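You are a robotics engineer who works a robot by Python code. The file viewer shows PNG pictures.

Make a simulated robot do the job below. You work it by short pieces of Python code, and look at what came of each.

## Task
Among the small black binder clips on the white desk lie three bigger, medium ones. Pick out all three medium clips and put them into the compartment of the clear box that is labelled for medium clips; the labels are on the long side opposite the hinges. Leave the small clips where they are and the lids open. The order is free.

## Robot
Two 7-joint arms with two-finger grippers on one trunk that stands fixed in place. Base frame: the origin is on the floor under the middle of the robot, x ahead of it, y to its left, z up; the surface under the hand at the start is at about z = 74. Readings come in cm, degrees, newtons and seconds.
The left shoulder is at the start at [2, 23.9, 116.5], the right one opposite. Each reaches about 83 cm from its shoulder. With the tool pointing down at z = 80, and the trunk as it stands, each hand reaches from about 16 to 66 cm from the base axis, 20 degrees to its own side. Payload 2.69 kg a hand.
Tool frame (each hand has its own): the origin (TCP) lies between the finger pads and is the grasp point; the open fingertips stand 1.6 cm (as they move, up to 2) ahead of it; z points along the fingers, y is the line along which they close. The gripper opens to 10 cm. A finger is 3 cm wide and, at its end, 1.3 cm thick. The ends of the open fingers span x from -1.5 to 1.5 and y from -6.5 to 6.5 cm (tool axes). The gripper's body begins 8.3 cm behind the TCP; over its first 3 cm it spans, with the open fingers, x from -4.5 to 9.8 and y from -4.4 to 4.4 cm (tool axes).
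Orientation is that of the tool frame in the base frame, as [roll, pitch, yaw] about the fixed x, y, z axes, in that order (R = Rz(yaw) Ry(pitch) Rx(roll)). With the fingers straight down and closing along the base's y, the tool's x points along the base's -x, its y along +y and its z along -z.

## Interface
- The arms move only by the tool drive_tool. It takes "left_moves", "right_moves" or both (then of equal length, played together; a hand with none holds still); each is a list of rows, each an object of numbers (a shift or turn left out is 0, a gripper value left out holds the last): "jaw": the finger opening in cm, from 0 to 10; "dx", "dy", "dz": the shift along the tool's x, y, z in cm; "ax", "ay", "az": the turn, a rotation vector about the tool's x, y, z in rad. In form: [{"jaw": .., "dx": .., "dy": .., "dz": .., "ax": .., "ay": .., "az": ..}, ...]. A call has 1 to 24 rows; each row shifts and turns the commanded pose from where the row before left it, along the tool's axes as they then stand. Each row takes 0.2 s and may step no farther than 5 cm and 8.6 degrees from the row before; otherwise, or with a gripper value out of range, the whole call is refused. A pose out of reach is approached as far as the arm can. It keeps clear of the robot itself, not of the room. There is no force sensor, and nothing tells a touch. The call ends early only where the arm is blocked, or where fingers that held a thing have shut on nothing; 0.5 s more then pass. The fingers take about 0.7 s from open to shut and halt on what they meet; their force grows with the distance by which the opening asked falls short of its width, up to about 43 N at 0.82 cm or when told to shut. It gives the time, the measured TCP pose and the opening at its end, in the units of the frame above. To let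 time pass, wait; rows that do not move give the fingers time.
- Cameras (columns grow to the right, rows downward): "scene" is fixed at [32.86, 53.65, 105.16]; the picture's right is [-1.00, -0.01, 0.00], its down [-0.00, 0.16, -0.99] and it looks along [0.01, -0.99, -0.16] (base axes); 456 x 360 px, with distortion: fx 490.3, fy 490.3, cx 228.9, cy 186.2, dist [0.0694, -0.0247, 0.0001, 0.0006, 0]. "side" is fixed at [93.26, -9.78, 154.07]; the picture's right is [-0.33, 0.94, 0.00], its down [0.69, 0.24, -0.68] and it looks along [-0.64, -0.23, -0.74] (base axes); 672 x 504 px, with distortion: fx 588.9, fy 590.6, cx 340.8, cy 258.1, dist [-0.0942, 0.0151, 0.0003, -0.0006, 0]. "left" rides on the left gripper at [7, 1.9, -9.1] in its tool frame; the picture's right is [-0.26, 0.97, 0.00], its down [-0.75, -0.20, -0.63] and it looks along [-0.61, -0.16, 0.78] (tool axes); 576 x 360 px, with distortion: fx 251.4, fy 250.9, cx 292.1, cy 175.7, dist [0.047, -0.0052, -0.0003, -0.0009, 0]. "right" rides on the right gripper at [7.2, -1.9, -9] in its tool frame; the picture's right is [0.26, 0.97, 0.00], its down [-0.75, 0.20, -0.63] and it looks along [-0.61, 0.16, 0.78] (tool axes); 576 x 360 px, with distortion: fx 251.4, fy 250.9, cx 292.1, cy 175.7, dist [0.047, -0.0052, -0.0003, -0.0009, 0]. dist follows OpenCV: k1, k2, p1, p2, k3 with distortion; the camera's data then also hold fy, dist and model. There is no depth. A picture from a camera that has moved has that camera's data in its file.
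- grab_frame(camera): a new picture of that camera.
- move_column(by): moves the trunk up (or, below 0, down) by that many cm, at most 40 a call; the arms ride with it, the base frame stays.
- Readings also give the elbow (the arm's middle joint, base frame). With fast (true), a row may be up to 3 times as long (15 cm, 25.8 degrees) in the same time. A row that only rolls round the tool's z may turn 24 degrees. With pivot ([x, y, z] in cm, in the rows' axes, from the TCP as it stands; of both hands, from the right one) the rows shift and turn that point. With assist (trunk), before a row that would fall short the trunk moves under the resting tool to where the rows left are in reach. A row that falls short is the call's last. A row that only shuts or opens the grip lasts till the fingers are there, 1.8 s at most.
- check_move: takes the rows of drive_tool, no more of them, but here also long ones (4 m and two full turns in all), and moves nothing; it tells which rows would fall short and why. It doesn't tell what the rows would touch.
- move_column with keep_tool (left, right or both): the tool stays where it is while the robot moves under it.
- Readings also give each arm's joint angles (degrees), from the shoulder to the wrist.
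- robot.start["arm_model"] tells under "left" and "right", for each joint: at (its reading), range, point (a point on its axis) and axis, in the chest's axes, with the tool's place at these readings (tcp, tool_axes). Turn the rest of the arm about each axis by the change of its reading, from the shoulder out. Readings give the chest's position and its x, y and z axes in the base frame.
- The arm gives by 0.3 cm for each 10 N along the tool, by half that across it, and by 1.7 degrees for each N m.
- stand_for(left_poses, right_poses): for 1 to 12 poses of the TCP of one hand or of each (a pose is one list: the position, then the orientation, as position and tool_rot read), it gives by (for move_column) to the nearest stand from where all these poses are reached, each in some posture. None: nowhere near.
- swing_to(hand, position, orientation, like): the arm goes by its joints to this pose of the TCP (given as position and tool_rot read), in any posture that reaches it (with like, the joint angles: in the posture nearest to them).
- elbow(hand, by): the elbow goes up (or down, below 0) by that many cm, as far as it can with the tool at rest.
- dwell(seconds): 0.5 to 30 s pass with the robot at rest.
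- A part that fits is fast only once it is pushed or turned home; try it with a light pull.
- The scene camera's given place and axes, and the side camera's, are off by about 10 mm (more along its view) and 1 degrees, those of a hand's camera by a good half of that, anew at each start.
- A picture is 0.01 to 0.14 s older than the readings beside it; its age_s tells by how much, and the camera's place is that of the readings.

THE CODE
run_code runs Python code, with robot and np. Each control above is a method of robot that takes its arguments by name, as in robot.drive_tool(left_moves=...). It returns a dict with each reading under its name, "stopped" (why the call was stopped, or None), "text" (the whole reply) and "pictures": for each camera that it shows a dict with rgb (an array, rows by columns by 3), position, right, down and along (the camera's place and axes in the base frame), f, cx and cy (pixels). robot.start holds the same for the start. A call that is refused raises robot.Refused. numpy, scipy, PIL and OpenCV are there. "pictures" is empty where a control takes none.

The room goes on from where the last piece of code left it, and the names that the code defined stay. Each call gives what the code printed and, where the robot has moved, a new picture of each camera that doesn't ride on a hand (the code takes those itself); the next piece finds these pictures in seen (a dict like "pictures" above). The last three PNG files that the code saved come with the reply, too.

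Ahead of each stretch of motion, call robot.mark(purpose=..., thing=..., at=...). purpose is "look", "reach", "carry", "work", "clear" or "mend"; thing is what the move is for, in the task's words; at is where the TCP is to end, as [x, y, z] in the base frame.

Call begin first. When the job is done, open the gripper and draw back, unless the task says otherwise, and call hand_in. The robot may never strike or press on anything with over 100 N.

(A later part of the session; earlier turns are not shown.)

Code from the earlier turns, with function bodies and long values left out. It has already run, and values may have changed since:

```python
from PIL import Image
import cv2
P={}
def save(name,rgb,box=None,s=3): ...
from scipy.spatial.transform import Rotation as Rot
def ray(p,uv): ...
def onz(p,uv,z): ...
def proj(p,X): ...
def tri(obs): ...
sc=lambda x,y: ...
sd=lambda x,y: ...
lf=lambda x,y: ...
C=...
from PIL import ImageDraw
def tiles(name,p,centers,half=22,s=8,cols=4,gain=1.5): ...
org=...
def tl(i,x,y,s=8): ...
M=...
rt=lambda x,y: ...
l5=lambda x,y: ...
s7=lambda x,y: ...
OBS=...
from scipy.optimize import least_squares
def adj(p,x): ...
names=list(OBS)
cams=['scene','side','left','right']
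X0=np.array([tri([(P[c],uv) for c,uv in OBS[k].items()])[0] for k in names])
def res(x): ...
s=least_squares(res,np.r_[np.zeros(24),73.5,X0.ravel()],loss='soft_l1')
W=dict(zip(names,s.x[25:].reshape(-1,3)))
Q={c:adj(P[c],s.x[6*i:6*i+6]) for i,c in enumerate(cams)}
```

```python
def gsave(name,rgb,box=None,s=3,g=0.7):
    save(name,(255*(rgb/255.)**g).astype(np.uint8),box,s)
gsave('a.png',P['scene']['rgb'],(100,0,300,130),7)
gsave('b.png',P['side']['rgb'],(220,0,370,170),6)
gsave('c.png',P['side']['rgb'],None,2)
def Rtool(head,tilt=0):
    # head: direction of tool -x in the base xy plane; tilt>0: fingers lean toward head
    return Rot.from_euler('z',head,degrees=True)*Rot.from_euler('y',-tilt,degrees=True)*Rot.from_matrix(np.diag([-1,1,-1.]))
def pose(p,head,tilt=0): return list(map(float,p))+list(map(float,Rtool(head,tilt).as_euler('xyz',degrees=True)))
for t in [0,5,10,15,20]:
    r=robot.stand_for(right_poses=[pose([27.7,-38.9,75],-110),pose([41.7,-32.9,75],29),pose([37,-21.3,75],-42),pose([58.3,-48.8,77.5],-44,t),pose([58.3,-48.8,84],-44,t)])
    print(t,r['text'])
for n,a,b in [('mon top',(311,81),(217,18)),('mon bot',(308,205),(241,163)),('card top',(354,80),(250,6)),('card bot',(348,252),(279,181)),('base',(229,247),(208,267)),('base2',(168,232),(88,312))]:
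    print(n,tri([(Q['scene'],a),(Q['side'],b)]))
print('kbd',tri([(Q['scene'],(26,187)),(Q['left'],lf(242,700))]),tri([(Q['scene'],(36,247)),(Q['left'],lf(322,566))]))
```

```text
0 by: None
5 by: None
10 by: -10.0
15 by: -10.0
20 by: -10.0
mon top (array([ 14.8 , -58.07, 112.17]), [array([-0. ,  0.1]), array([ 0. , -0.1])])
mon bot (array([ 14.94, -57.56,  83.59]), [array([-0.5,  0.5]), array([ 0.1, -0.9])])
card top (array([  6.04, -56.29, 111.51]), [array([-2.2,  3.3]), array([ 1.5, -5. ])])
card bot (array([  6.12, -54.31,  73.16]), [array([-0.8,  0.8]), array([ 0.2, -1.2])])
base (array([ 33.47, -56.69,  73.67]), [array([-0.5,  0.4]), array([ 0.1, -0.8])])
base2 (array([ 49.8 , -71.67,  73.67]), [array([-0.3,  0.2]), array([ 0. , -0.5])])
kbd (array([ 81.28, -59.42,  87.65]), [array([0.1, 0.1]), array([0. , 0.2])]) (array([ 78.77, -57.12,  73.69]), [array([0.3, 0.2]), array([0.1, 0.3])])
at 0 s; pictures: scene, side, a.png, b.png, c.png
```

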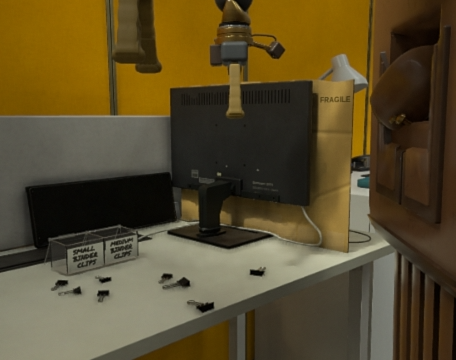

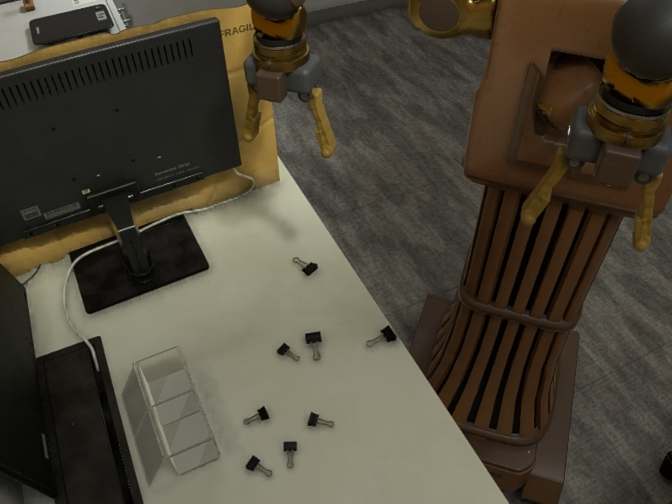

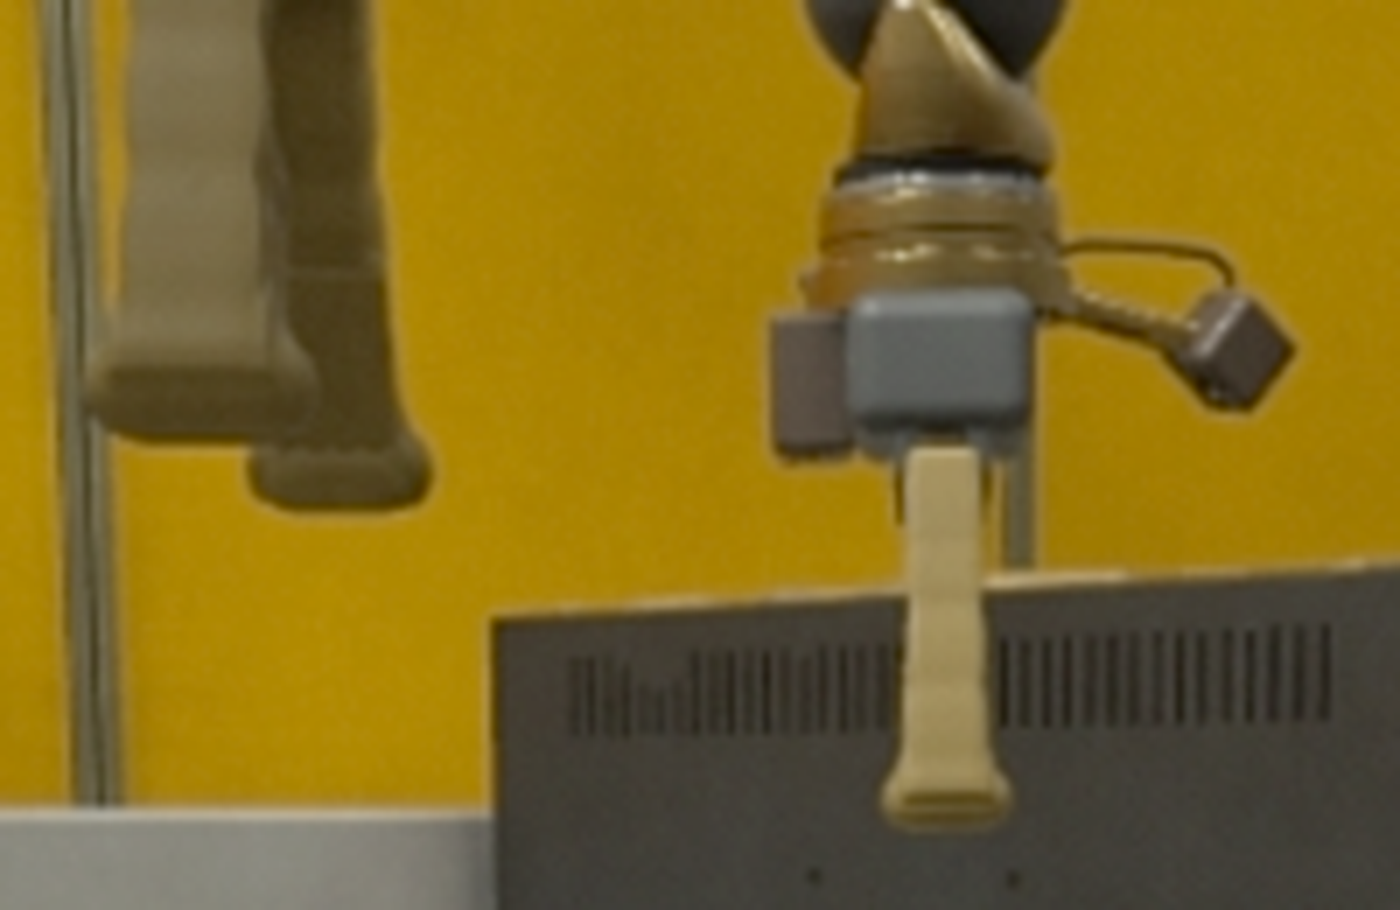

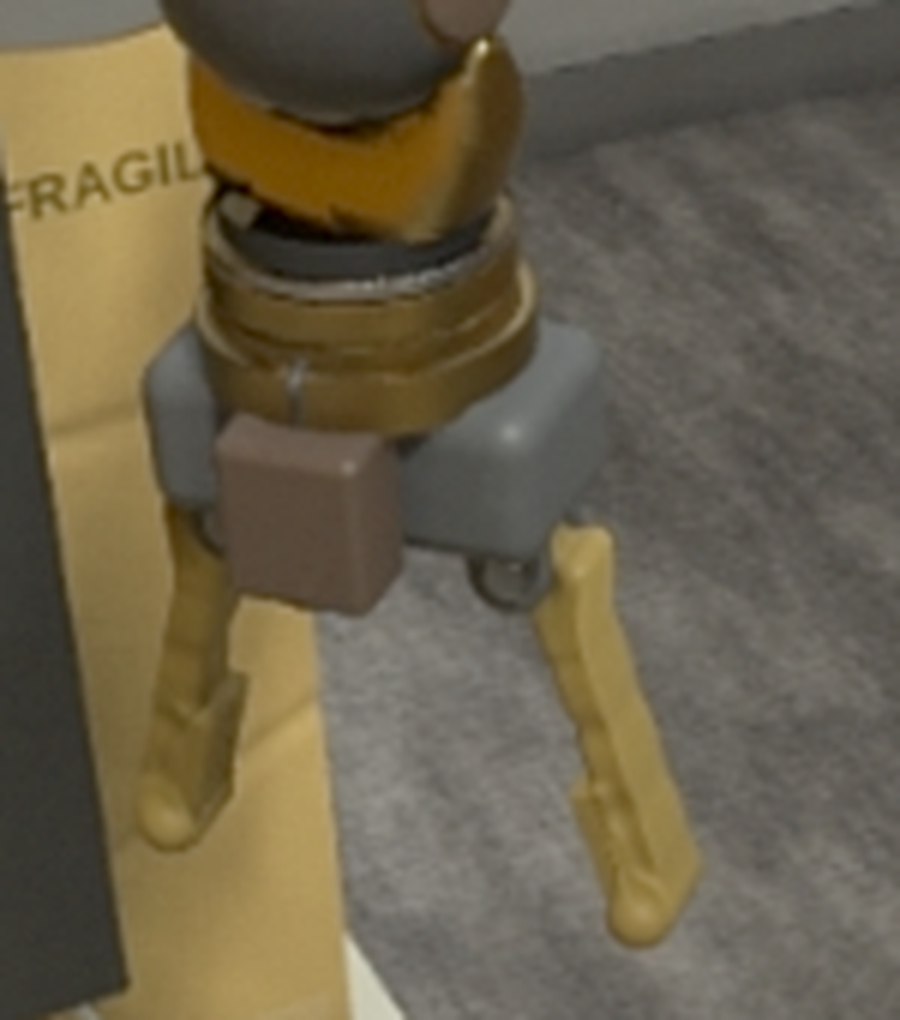

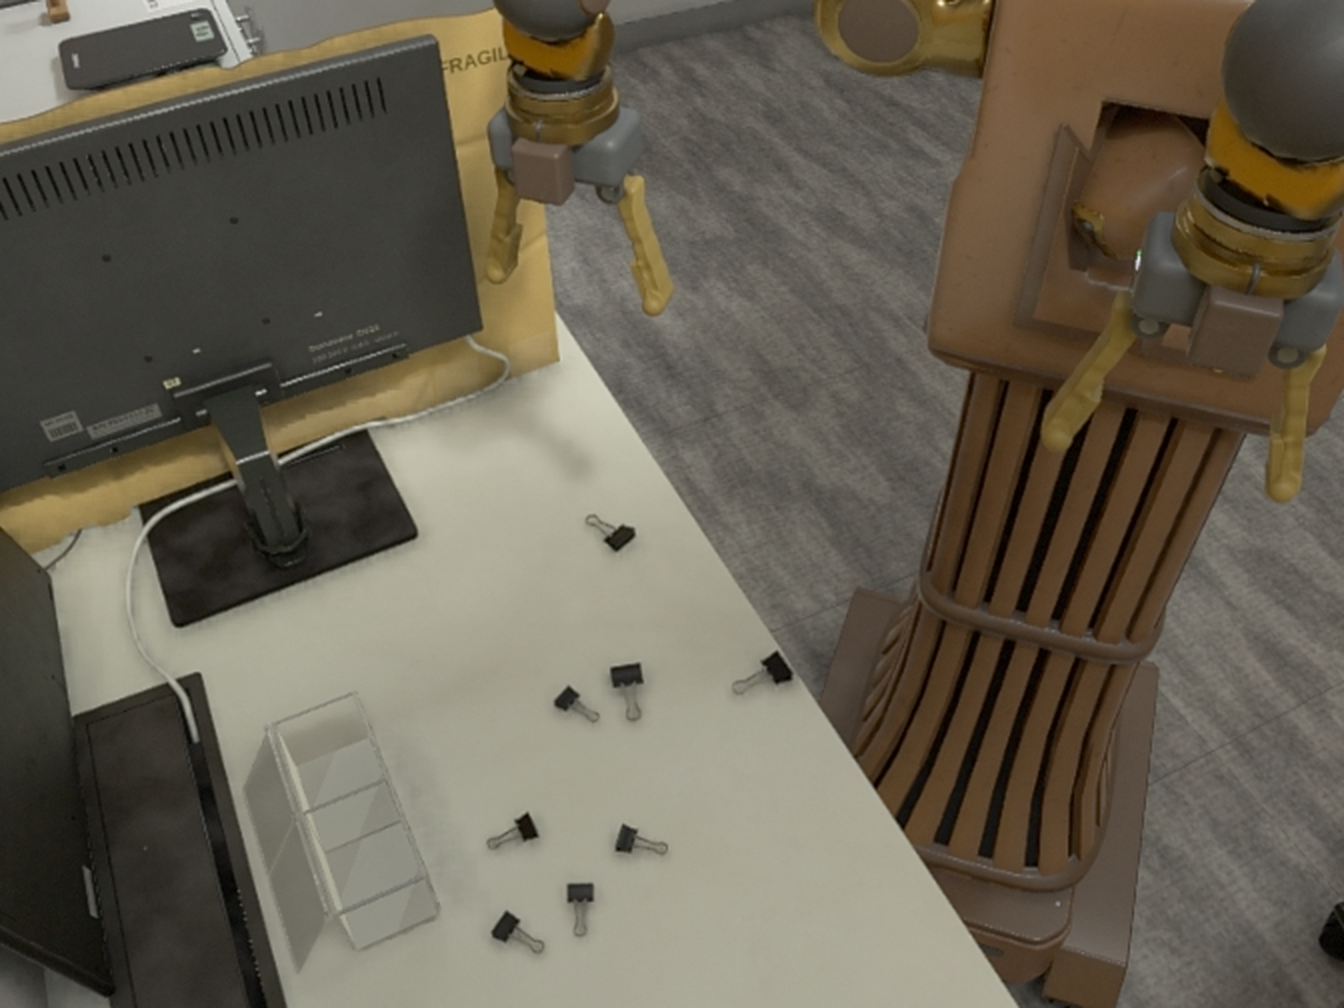

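```python
FR=[]
def curpose(r,h='right'): return np.array(r[h+'_position'],float),Rot.from_euler('xyz',r[h+'_tool_rot'],degrees=True)
def snap(c='right'):
    r=robot.grab_frame(camera=c);p=r['pictures'][c];return p
robot.mark(purpose='reach',thing='medium binder clip',at=[27.7,-38.9,75.2])
last=robot.move_column(by=-12)
print(last['text'])
R1=snap();L1=snap('left')
print({k:v for k,v in R1.items() if k!='rgb'})
gsave('a.png',R1['rgb'],None,2.5);gsave('b.png',L1['rgb'],None,2.5)
```

```text
time: 2.8
left_position: [43.15, -0.29, 99.86]
left_tool_rot: [179.8, -0.1, 180.0]
left_opening: 10.03
left_joint angles: [151.6, -8.3, 35.8, 87.8, -11.9, -64.1, 40.5]
left_elbow: [19.45, 17.55, 131.24]
right_position: [32.49, -38.29, 94.17]
right_tool_rot: [179.8, -0.7, -179.9]
right_opening: 10.0
right_joint angles: [171.6, 12.4, -22.5, 124.9, -11.5, -42.9, -15.8]
right_elbow: [9.66, -31.87, 134.79]
trunk travel left (down, up): [-27.2, 41.8]
chest position: [1.75, -0.04, 104.41]
chest axes: [[0.9999, 0.0002, -0.0172], [-0.0002, 1.0, 0.0001], [0.0172, -0.0001, 0.9999]]
{'position': array([ 25.4 , -40.36, 103.32]), 'right': array([-0.26,  0.97,  0.01]), 'down': array([0.76, 0.2 , 0.62]), 'along': array([ 0.6 ,  0.17, -0.78]), 'f': 251.4, 'cx': 292.1, 'cy': 175.7, 'fy': 250.9, 'dist': array([ 0.05, -0.01, -0.  , -0.  ,  0.  ]), 'model': 'radial', 'age_s': 0.133}
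at 3 s; pictures: scene, side, a.png, b.png
```

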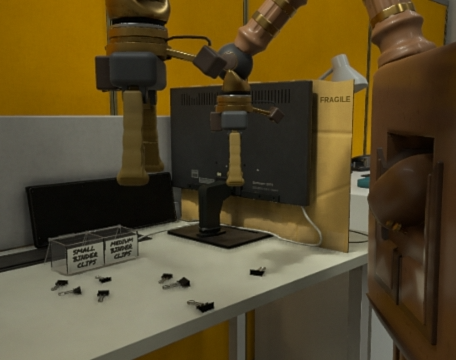

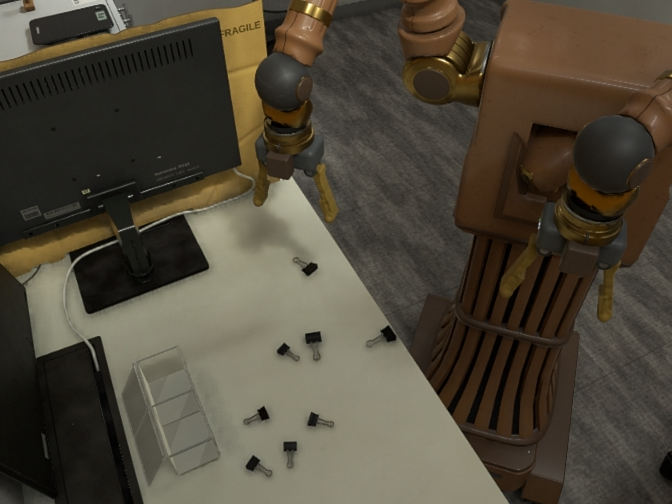

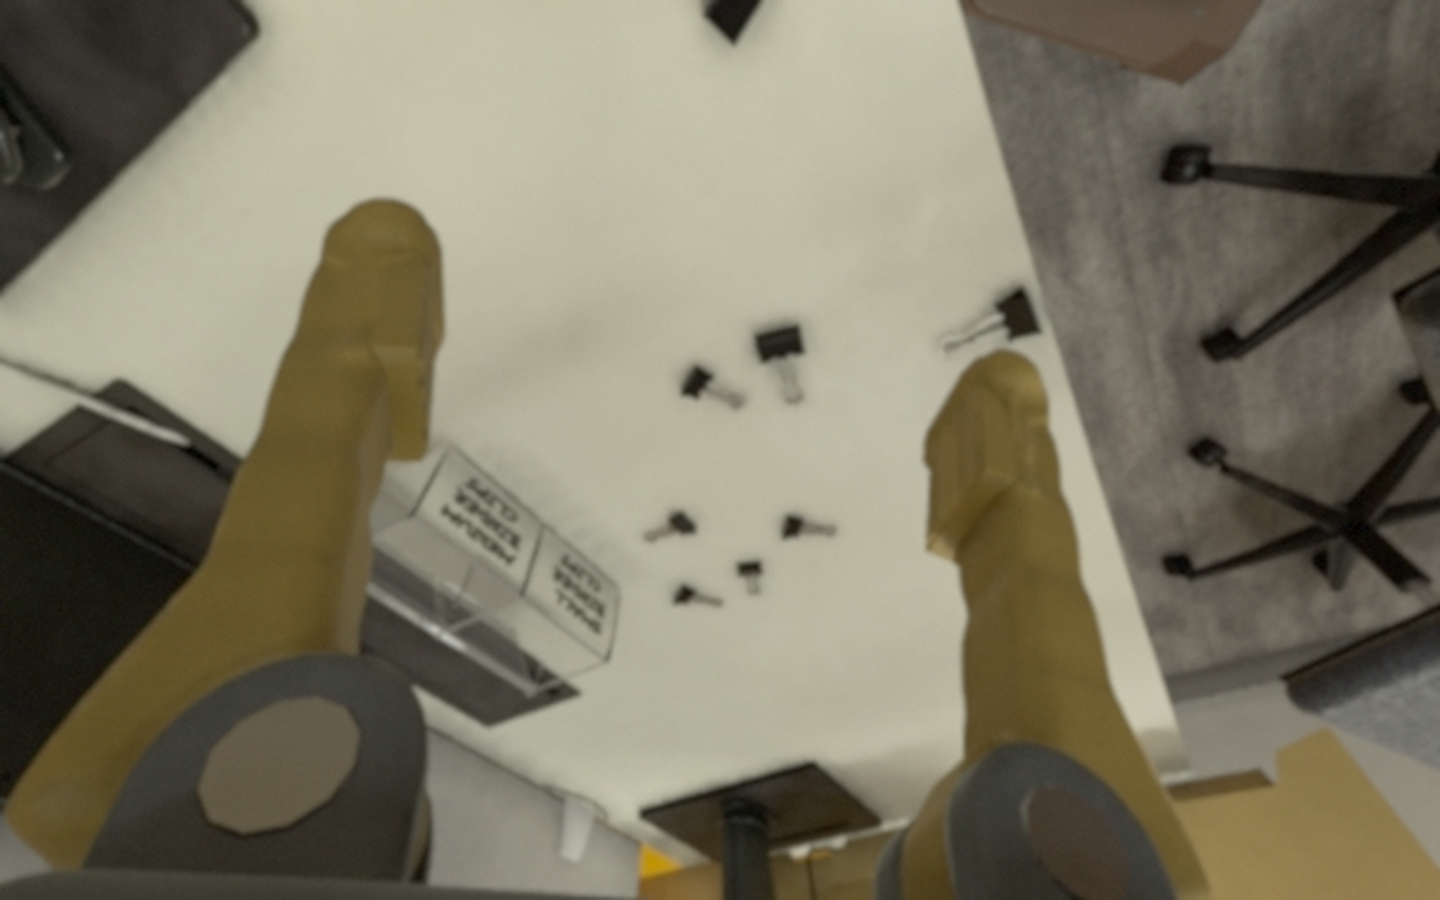

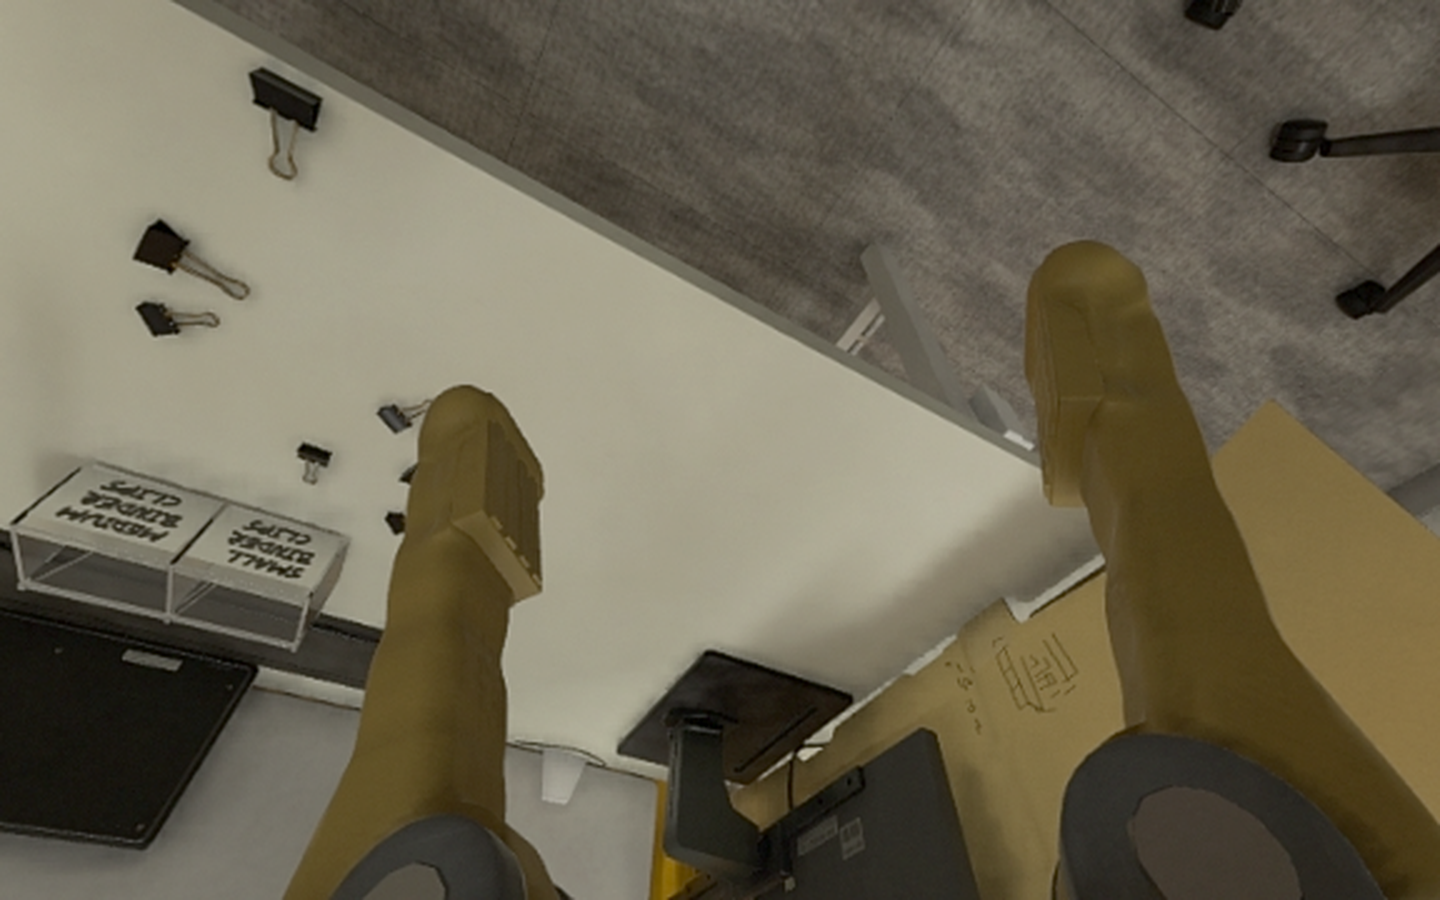

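```python
S1=dict(seen); ST1=last
from scipy.interpolate import PchipInterpolator
from scipy.spatial.transform import Slerp
def rows_from(p0,R0,poses,jaws=None):
    rows=[];p,R=p0,R0
    for i,(q,S) in enumerate(poses):
        d=R.inv().apply(np.array(q)-p);a=(R.inv()*S).as_rotvec()
        row=dict(dx=float(d[0]),dy=float(d[1]),dz=float(d[2]),ax=float(a[0]),ay=float(a[1]),az=float(a[2]))
        if jaws is not None and jaws[i] is not None: row['jaw']=float(jaws[i])
        rows.append(row);p,R=np.array(q),S
    return rows
def ease(n,k=2):
    v=np.array([min(1,(i+1)/(k+1),(n-i)/(k+1)) for i in range(n)]);return np.cumsum(v)/v.sum()
def bez(ctrl,s):
    from scipy.interpolate import BSpline
    c=np.array(ctrl,float);k=min(2,len(c)-1);t=np.r_[[0]*k,np.linspace(0,1,len(c)-k+1),[1]*k]
    u=np.linspace(0,1,600);X=BSpline(t,c,k)(u);L=np.r_[0,np.cumsum(np.linalg.norm(np.diff(X,axis=0),axis=1))]
    return np.array([np.interp(s*L[-1],L,X[:,j]) for j in range(3)]).T
def plan(ctrl,R1,n,jaw=None,rot=(0,1),jawat=0,start=None,k=2):
    p0,R0=start or curpose(last)
    s=ease(n,k);X=bez([p0]+list(ctrl),s)
    sl=Slerp([0,1],Rot.concatenate([R0,R1]))
    poses=[(x,sl(float(np.clip((t-rot[0])/(rot[1]-rot[0]),0,1)))) for x,t in zip(X,s)]
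    jaws=[None]*n
    if jaw is not None: jaws[jawat]=jaw
    rows=rows_from(p0,R0,poses,jaws)
    print('max step %.2f cm %.2f deg'%(max(np.linalg.norm([r['dx'],r['dy'],r['dz']]) for r in rows),max(np.degrees(np.linalg.norm([r['ax'],r['ay'],r['az']])) for r in rows)))
    return rows,X
def go(rows,**kw):
    global last
    last=robot.drive_tool(right_moves=rows,**kw)
    print({k:last[k] for k in ['stopped','time','right_position','right_tool_rot','right_opening','right_joint angles','right_elbow','chest position']})
rows,X=plan([[28.5,-38.9,86],[27.7,-38.9,79.5]],Rtool(-110),16,jaw=4.2,jawat=3)
print(robot.check_move(right_moves=rows)['text'])
```

```text
max step 1.11 cm 7.86 deg
every row is in reach
at 3 s; pictures: scene, side
```

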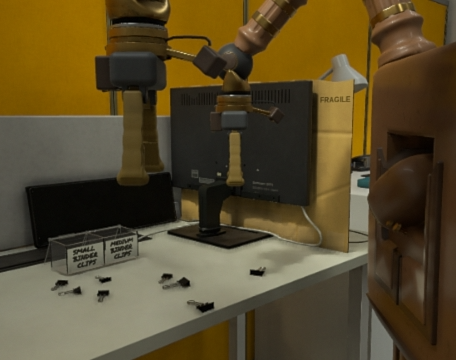

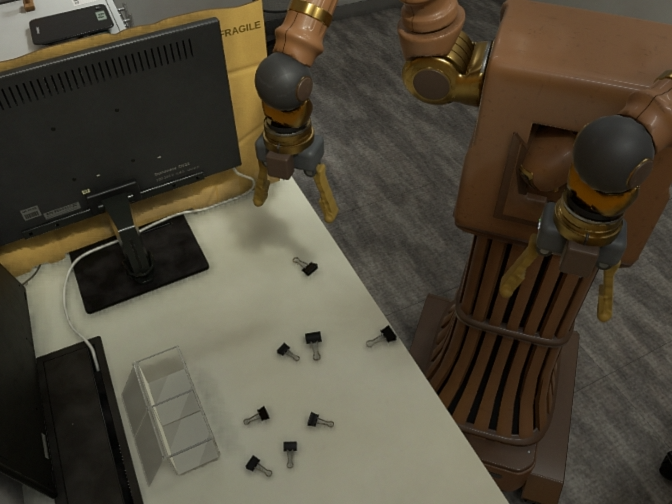

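```python
go(rows)
ST2=last;R2=snap();L2=snap('left');S2={c:snap(c) for c in ['scene','side']}
gsave('a.png',R2['rgb'],None,2.5);gsave('b.png',S2['scene']['rgb'],(200,190,320,300),8);gsave('c.png',S2['side']['rgb'],(250,170,370,290),8)
```

```text
{'stopped': None, 'time': 7.2, 'right_position': [27.62, -38.89, 79.73], 'right_tool_rot': [-179.9, 0.0, 70.0], 'right_opening': 4.2, 'right_joint angles': [147.5, 12.9, -29.5, 136.6, 37.2, -10.5, 41.9], 'right_elbow': [20.95, -32.47, 129.54], 'chest position': [1.75, -0.04, 104.41]}
at 7 s; pictures: scene, side, a.png, b.png, c.png
```

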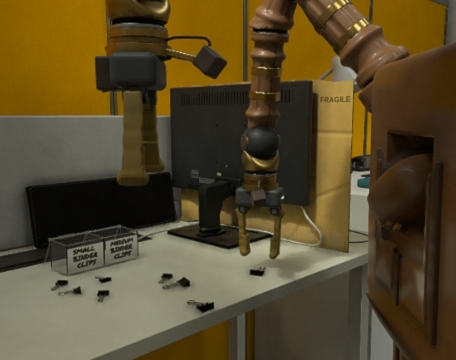

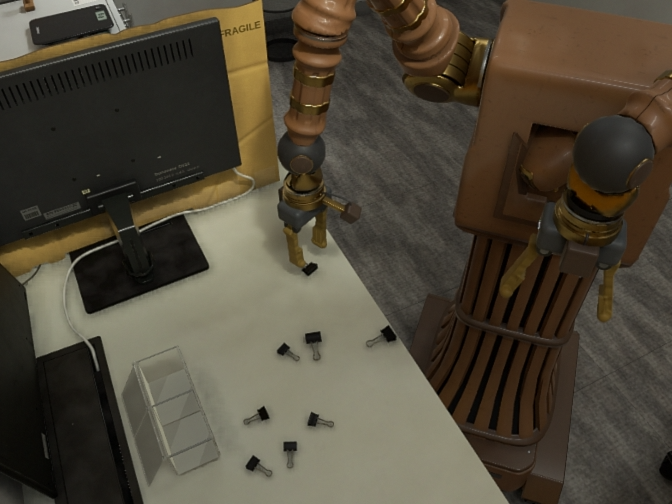

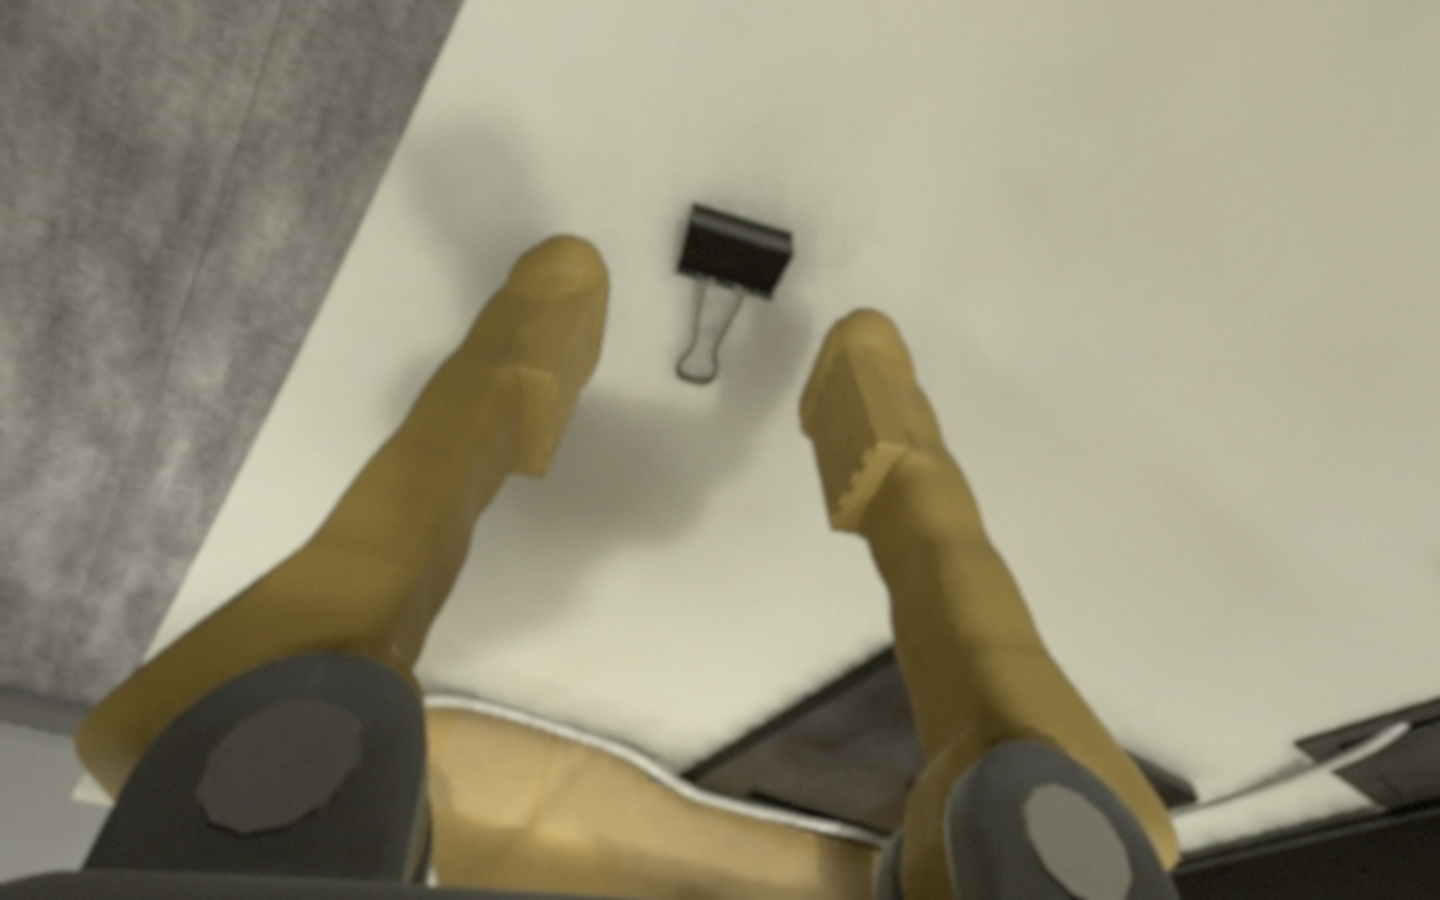

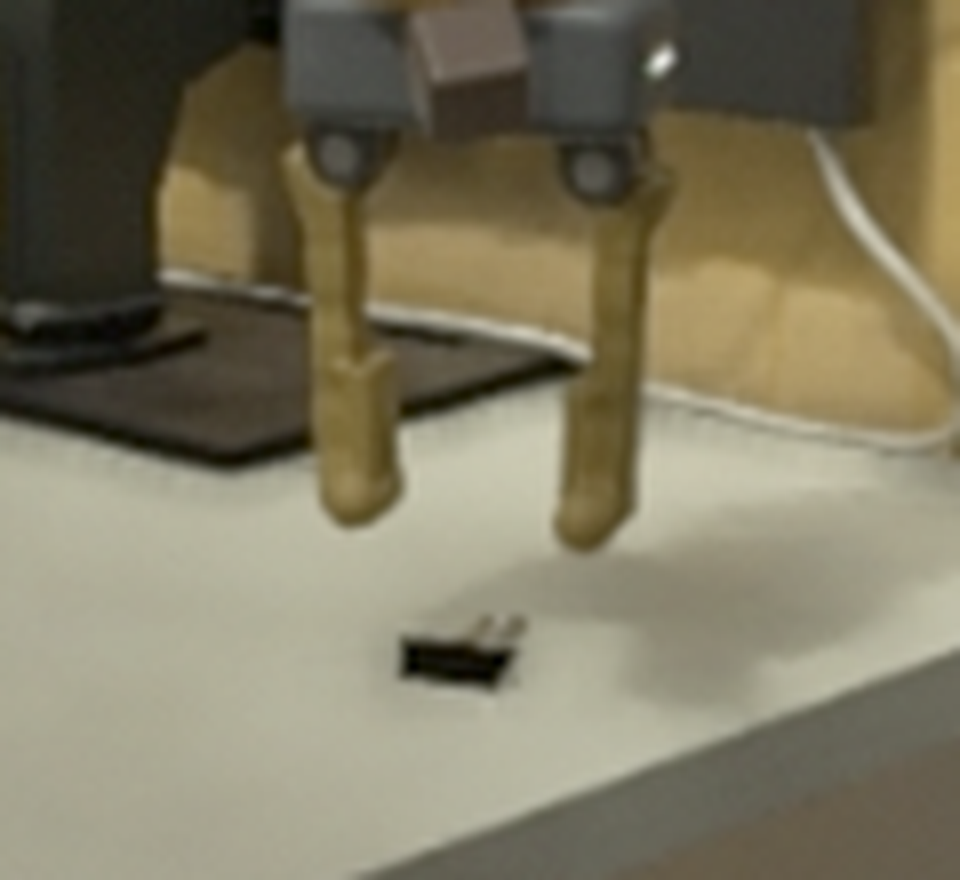

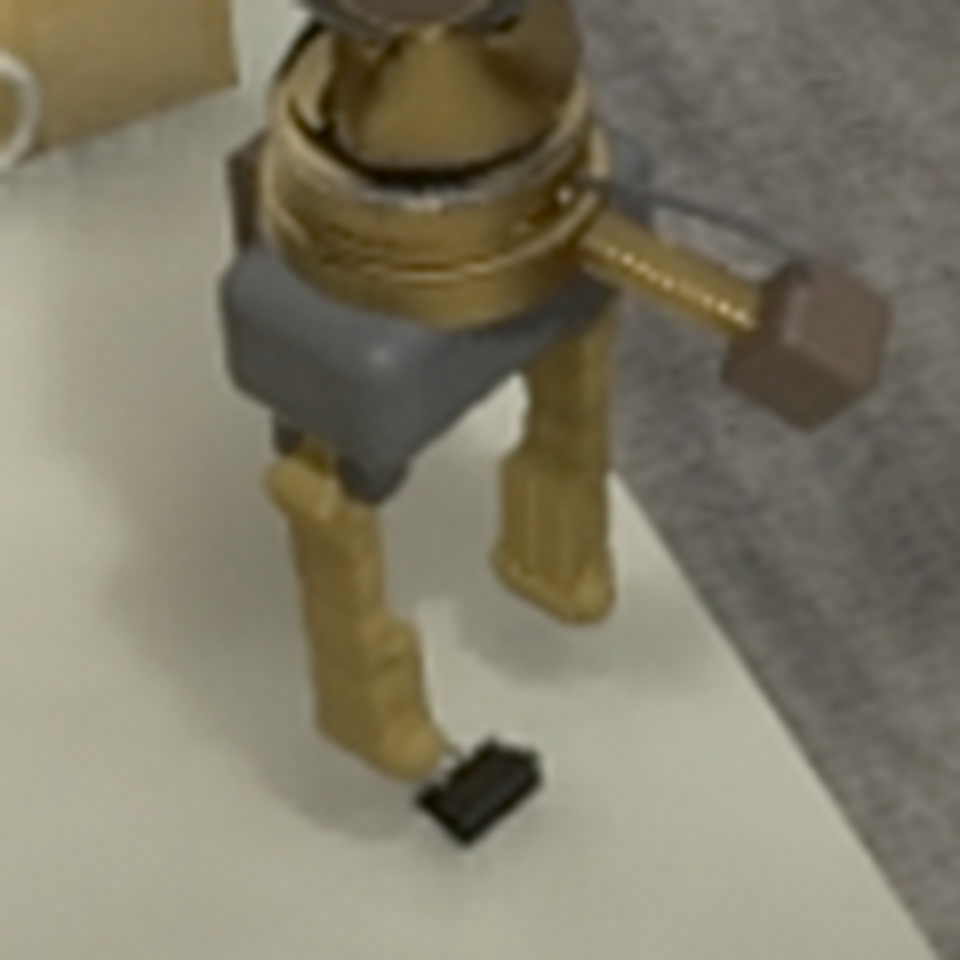

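```python
def cr(u0,v0,s): return lambda x,y:(u0+(x+.5)/s-.5,v0+(y+.5)/s-.5)
V={'scene':('scene',P['scene']),'side':('side',P['side']),'left':('left',P['left']),'right':('right',P['right']),'R1':('right',R1),'L1':('left',L1),'R2':('right',R2)}
def add(view,f,d):
    for k,xy in d.items(): OBS.setdefault(k,{})[view]=f(*xy)
add('R1',lf,dict(B=(779,343),C=(1018,313),s1=(697,381),s2=(683,522),s3=(792,526),s4=(750,569),s5=(684,594),Bh=(793,395),s1h=(736,401),s2h=(651,536),s3h=(829,529),bFTm=(414,514),bFTc=(522,595),bFTs=(607,660),bFBs=(619,593),bFBm=(449,445),bBTc=(447,633),pad=(120,379),Abp=(734,45),Amp=(704,15)))
add('L1',lf,dict(B=(161,246),C=(286,99),s1=(158,318),s2=(314,455),s3=(394,418),Bh=(236,289),Ch=(283,167),s1h=(208,320),s2h=(311,478),bFTm=(14,526),bFTc=(171,567),bFTs=(309,597),bFBs=(348,538),bFBm=(92,463),bBTm=(22,584),bBTc=(168,617),bBTs=(296,646)))
add('R2',lf,dict(Abn=(695,204),Atn=(689,222),Abp=(793,233),Atp=(792,253),Amn=(677,271),Amp=(772,298),Ah=(697,369),pad=(1295,743),mb=(680,776)))
add('side',lambda x,y:tl(0,x,y),dict(Atn=(274,159),Abn=(279,190),Abp=(201,256),Amp=(150,208),Amn=(227,147),Ah=(103,128)))
add('side',cr(0,0,2),dict(pad=(199,673),mb=(366,428)))
add('scene',cr(200,190,8),dict(Atp=(401,637),Abp=(401,677),Abn=(497,688),Atn=(497,648),Ah=(500,626)))
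add('scene',sc,dict(pad=(662,190)))
add('right',lf,dict(pad=(253,284),Abp=(733,9)))
add('left',lf,dict(pad=(30,402)))
del OBS['mb']
KN=[]
def tp(st,h,v): p,R=curpose(st,h);return p+R.apply(v)
s0=robot.start
KN+=[('side',tp(s0,'right',[-.85,-5.8,.9]),cr(220,0,6)(168,820)),('side',tp(s0,'right',[-.85,5.8,.9]),cr(220,0,6)(638,915)),
('side',tp(s0,'left',[-.85,-5.8,.9]),cr(0,0,2)(1058,435)),('side',tp(s0,'left',[-.85,5.8,.9]),cr(0,0,2)(1283,484)),
('scene',tp(s0,'right',[0,5.8,.9]),cr(100,0,7)(947,800)),('scene',tp(s0,'left',[0,5.8,.9]),cr(100,0,7)(203,390)),('scene',tp(s0,'left',[0,-5.8,.9]),cr(100,0,7)(340,470)),
('scene',tp(ST2,'right',[.85,2.7,1.3]),cr(200,190,8)(348,498)),('scene',tp(ST2,'right',[.85,-2.7,1.3]),cr(200,190,8)(583,523)),
('side',tp(ST2,'right',[.85,2.7,1.3]),cr(250,170,8)(410,748)),('side',tp(ST2,'right',[.85,-2.7,1.3]),cr(250,170,8)(584,592))]
def adjc(p,x):
    q=dict(p);B=np.array([p['right'],p['down'],p['along']]).T
    q['position']=p['position']+B@x[:3];B2=B@Rot.from_rotvec(x[3:]).as_matrix()
    q['right'],q['down'],q['along']=B2.T;return q
HZ=dict(A=.6,B=.6,C=.6,s1=.45,s2=.45,s3=.45,s4=.45,s5=.45,Abn=0,Abp=0,bFBs=0.05,bFBm=0.05)
def BA():
    global W,CAL,ZD
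    names=list(OBS)
    X0=np.array([tri([(V[c][1],uv) for c,uv in OBS[k].items()])[0] for k in names])
    def res(x,show=False):
        r=[]
        for i,c in enumerate(cams):
            v=x[6*i:6*i+6];s=1 if i<2 else .55
            r+=list(v[:3]/(np.array([.6,.6,1.2])*s))+list(v[3:]/np.radians(.7*s))
        Q={k:adjc(p,x[6*cams.index(c):][:6]) for k,(c,p) in V.items()}
        X=x[25:].reshape(-1,3)
        for v in V:
            idx=[i for i,k in enumerate(names) if v in OBS[k]]
            if not idx: continue
            e=proj(Q[v],X[idx])-np.array([OBS[names[i]][v] for i in idx])
            r+=list(e.ravel()/(.5 if v in['scene','side'] else .7))
            if show: print(v,'rms %.2f'%np.sqrt((e**2).mean()),[(names[i],ee.round(1)) for i,ee in zip(idx,e) if abs(ee).max()>1.5])
        for k,Xk in zip(names,X):
            if k in HZ: r.append((Xk[2]-x[24]-HZ[k])/.08)
        for c,Xk,uv in KN:
            e=proj(Q[c],Xk)[0]-uv;r+=list(e/.7)
            if show: print(c,e,end=' ')
        return np.array(r)
    s=least_squares(res,np.r_[np.zeros(24),73.5,X0.ravel()],loss='soft_l1',x_scale='jac')
    res(s.x,True)
    print('\ncost',s.cost,'desk',s.x[24], np.sqrt(np.diag(np.linalg.inv(s.jac.T@s.jac)))[24:28])
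    CAL={c:s.x[6*i:6*i+6] for i,c in enumerate(cams)};ZD=s.x[24]
    for c in cams: print(c,CAL[c][:3],np.degrees(CAL[c][3:]))
    W=dict(zip(names,s.x[25:].reshape(-1,3)))
    for k in W: print(k,W[k])
BA()
p,R=curpose(ST2)
for k in ['Abn','Abp','Atn','Atp','Amn','Amp','Ah']: print(k,R.inv().apply(W[k]-p))
def overlay(name,p,cam,pts,box=None,s=2.5,lines=()):
    q=adjc(p,CAL[cam]);im=Image.fromarray((255*(p['rgb']/255.)**.7).astype(np.uint8))
    box=box or (0,0,im.width,im.height);im=im.crop(box);im=im.resize((int(im.width*s),int(im.height*s)),Image.LANCZOS);d=ImageDraw.Draw(im)
    f=lambda X:(proj(q,np.array(X))-box[:2]+.5)*s-.5
    if len(pts):
        for u,v in f(pts): d.ellipse([u-2,v-2,u+2,v+2],fill='red')
    for l in lines: d.line([tuple(x) for x in f(l)],fill='blue')
    im.save(name)
overlay('a.png',R2,'right',[tp(ST2,'right',[x,y,1.3]) for x in(-1.5,0,1.5) for y in(-2.7,2.7,-2.1,2.1)]+[W[k] for k in ['Abn','Abp','Atn','Atp','Amn','Amp','Ah']],(170,60,400,230),5)
```

```text
scene rms 0.41 [('bFTm', array([-0. , -2.1]))]
side rms 0.24 []
left rms 0.40 []
right rms 0.38 []
R1 rms 0.45 [('bFBs', array([ 0. , -1.6]))]
L1 rms 0.58 [('bFTm', array([-0.1, -1.8])), ('bFTc', array([ 0.4, -1.8]))]
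R2 rms 0.51 [('pad', array([ 0.5, -1.8]))]
side [-0.56  0.23] side [-0.14  0.03] side [ 0.11 -0.35] side [0.37 0.43] scene [-0.87 -0.13] scene [-0.18 -0.01] scene [0.13 0.12] scene [1.55 0.24] scene [-1.29 -0.22] side [ 0.74 -0.92] side [-0.73  0.9 ] 
cost 59.354502546393434 desk 73.93215142808506 [0.09 0.1  0.12 0.11]
scene [-0.36 -0.08 -1.26] [0.6  0.28 0.08]
side [0.26 0.29 0.99] [ 0.24 -0.09  0.62]
left [-0.69 -0.23  0.53] [-0.21 -0.07 -0.45]
right [ 0.2   0.96 -0.1 ] [-0.6   0.07  0.57]
A [ 28.09 -38.61  74.5 ]
B [ 41.93 -32.73  74.5 ]
C [ 37.32 -21.29  74.47]
s1 [ 45.53 -36.51  74.36]
s2 [ 57.   -34.91  74.33]
s3 [ 55.48 -27.64  74.38]
s4 [ 60.46 -29.2   74.35]
s5 [ 64.56 -33.2   74.36]
Bh [ 45.06 -30.95  74.26]
Ch [ 39.92 -23.75  74.26]
s1h [ 46.33 -33.94  74.22]
s2h [ 58.94 -36.78  74.12]
s3h [ 55.27 -24.94  74.2 ]
bFTm [ 53.7  -49.84  80.05]
bFTc [ 59.48 -44.07  79.97]
bFTs [ 65.13 -38.09  79.88]
bBTm [ 58.49 -54.2   80.37]
bBTc [ 64.06 -48.31  80.23]
bBTs [ 69.78 -42.46  80.23]
bFBs [ 65.24 -38.03  74.16]
bFBm [ 53.78 -50.03  74.02]
pad [ 53.15 -66.51  74.23]
Abp [ 29.52 -38.5   74.  ]
Amp [ 28.89 -39.91  74.55]
Abn [ 27.17 -37.53  74.05]
Atn [ 27.1  -37.56  75.13]
Atp [ 29.42 -38.53  75.09]
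Amn [ 26.56 -38.98  74.47]
Ah [ 26.68 -42.04  74.26]
Abn [ 1.13 -0.88  5.68]
Abp [1.02 1.66 5.72]
Atn [ 1.08 -0.93  4.6 ]
Atp [0.96 1.58 4.64]
Amn [-0.45 -0.96  5.26]
Amp [-0.52  1.55  5.17]
Ah [-3.28  0.2   5.47]
at 7 s; pictures: a.png
```

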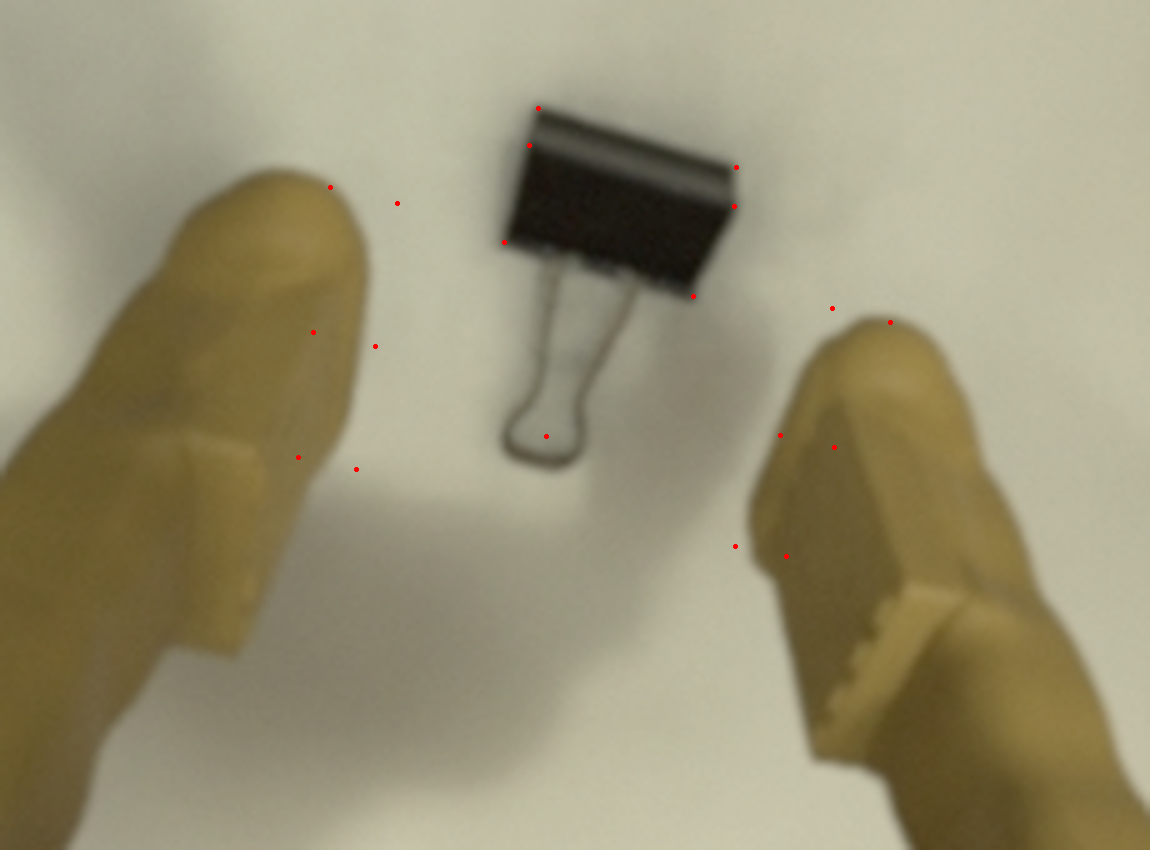

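```python
tA=tp(ST2,'right',[.15,.38,0]);tA[2]=76.15
robot.mark(purpose='reach',thing='medium binder clip',at=tA.tolist())
rows,X=plan([[tA[0],tA[1],78],tA],Rtool(-112.3),4,k=1)
go(rows);print(tA)
ST3=last;R3=snap();S3={c:snap(c) for c in ['scene','side']}
gsave('a.png',R3['rgb'],None,2.5);gsave('b.png',S3['scene']['rgb'],(200,190,320,300),8)
```

```text
max step 1.20 cm 0.77 deg
{'stopped': None, 'time': 8.3, 'right_position': [28.01, -39.01, 76.18], 'right_tool_rot': [-179.9, -0.2, 67.9], 'right_opening': 4.2, 'right_joint angles': [142.2, 19.2, -25.8, 134.3, 38.6, -4.1, 41.9], 'right_elbow': [22.63, -35.61, 126.41], 'chest position': [1.75, -0.04, 104.41]}
[ 28.03 -38.88  76.15]
at 8 s; pictures: scene, side, a.png, b.png
```

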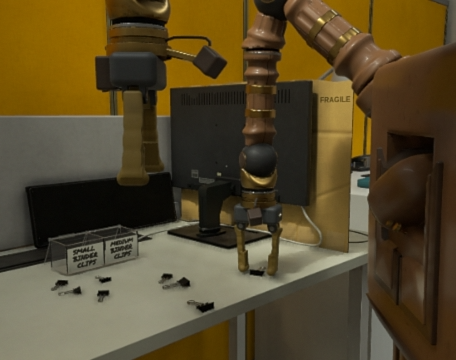

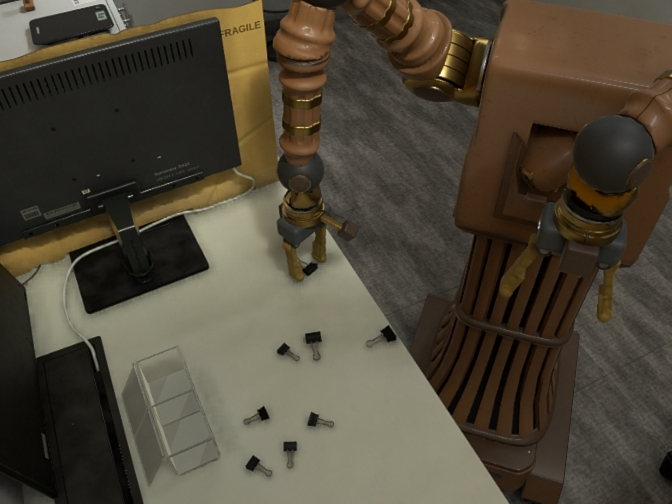

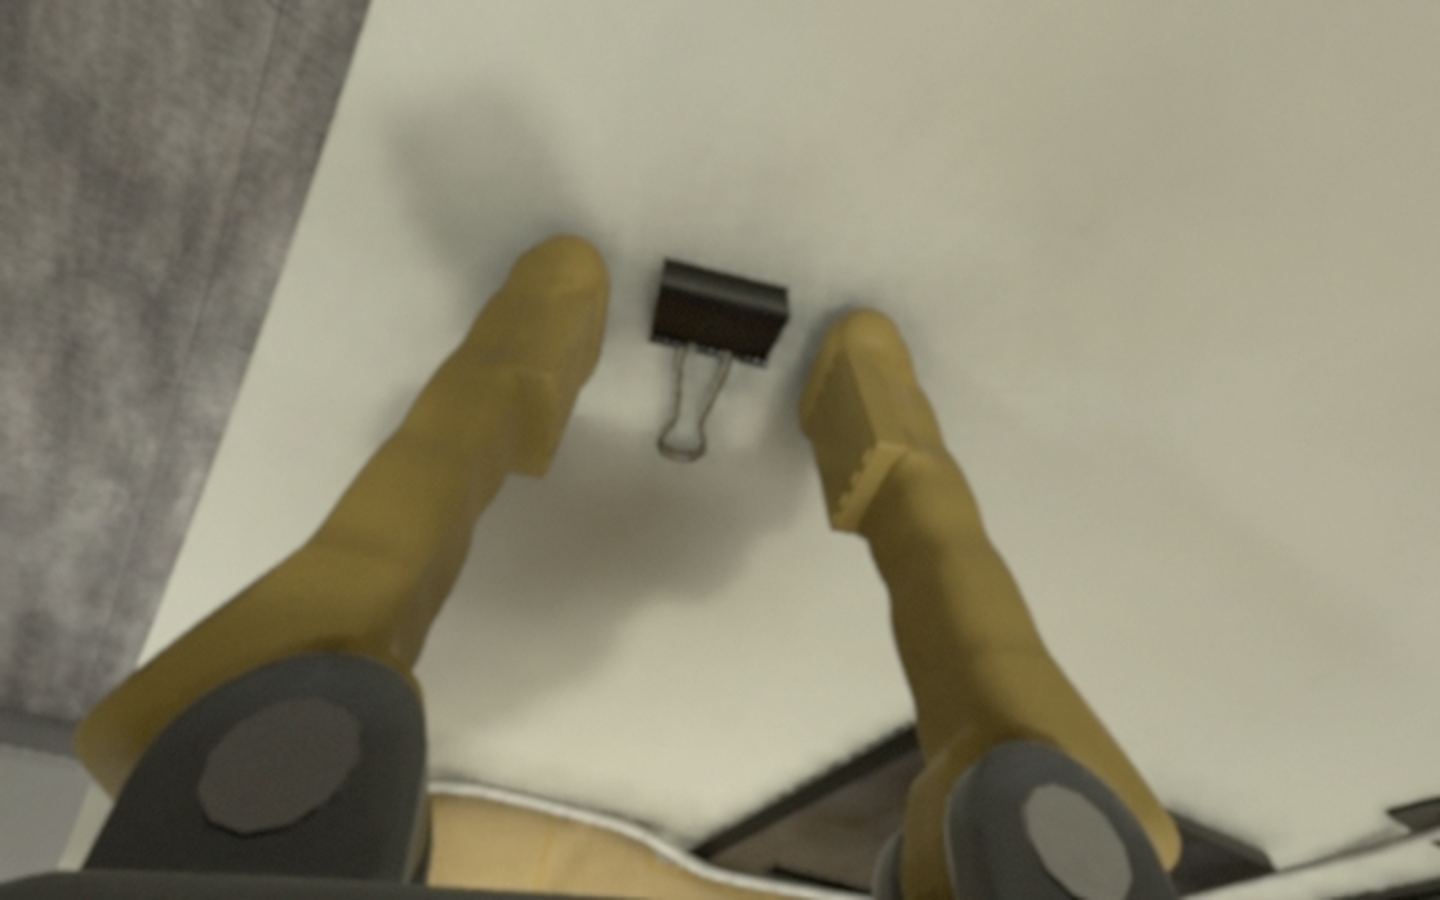

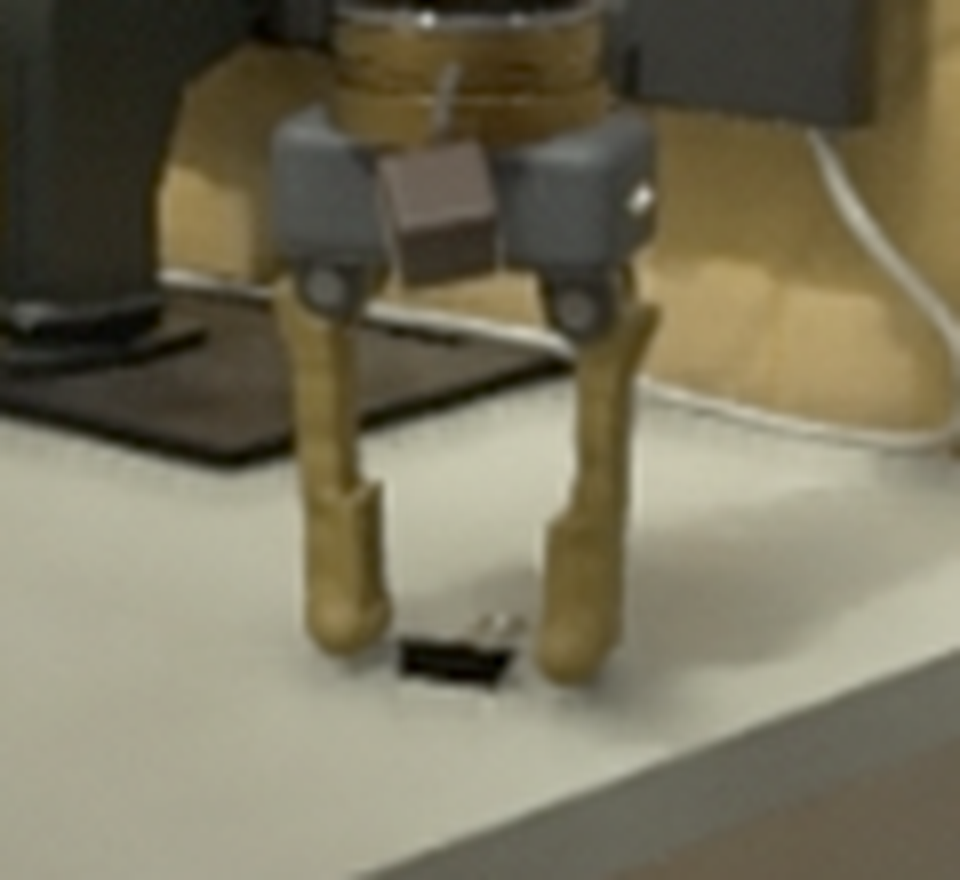

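```python
go([dict(dz=.16,dx=.08,jaw=3.2),dict(jaw=1.9),dict()])
R4=snap();S4={c:snap(c) for c in ['scene','side']}
gsave('a.png',R4['rgb'],None,2.5);gsave('b.png',S4['scene']['rgb'],(200,190,320,300),8)
```

```text
{'stopped': None, 'time': 9.4, 'right_position': [28.0, -39.03, 76.04], 'right_tool_rot': [179.6, 0.1, 67.5], 'right_opening': 2.59, 'right_joint angles': [142.2, 19.7, -25.3, 134.7, 38.8, -2.8, 42.1], 'right_elbow': [22.79, -35.85, 126.48], 'chest position': [1.74, -0.03, 104.41]}
at 9 s; pictures: scene, side, a.png, b.png
```

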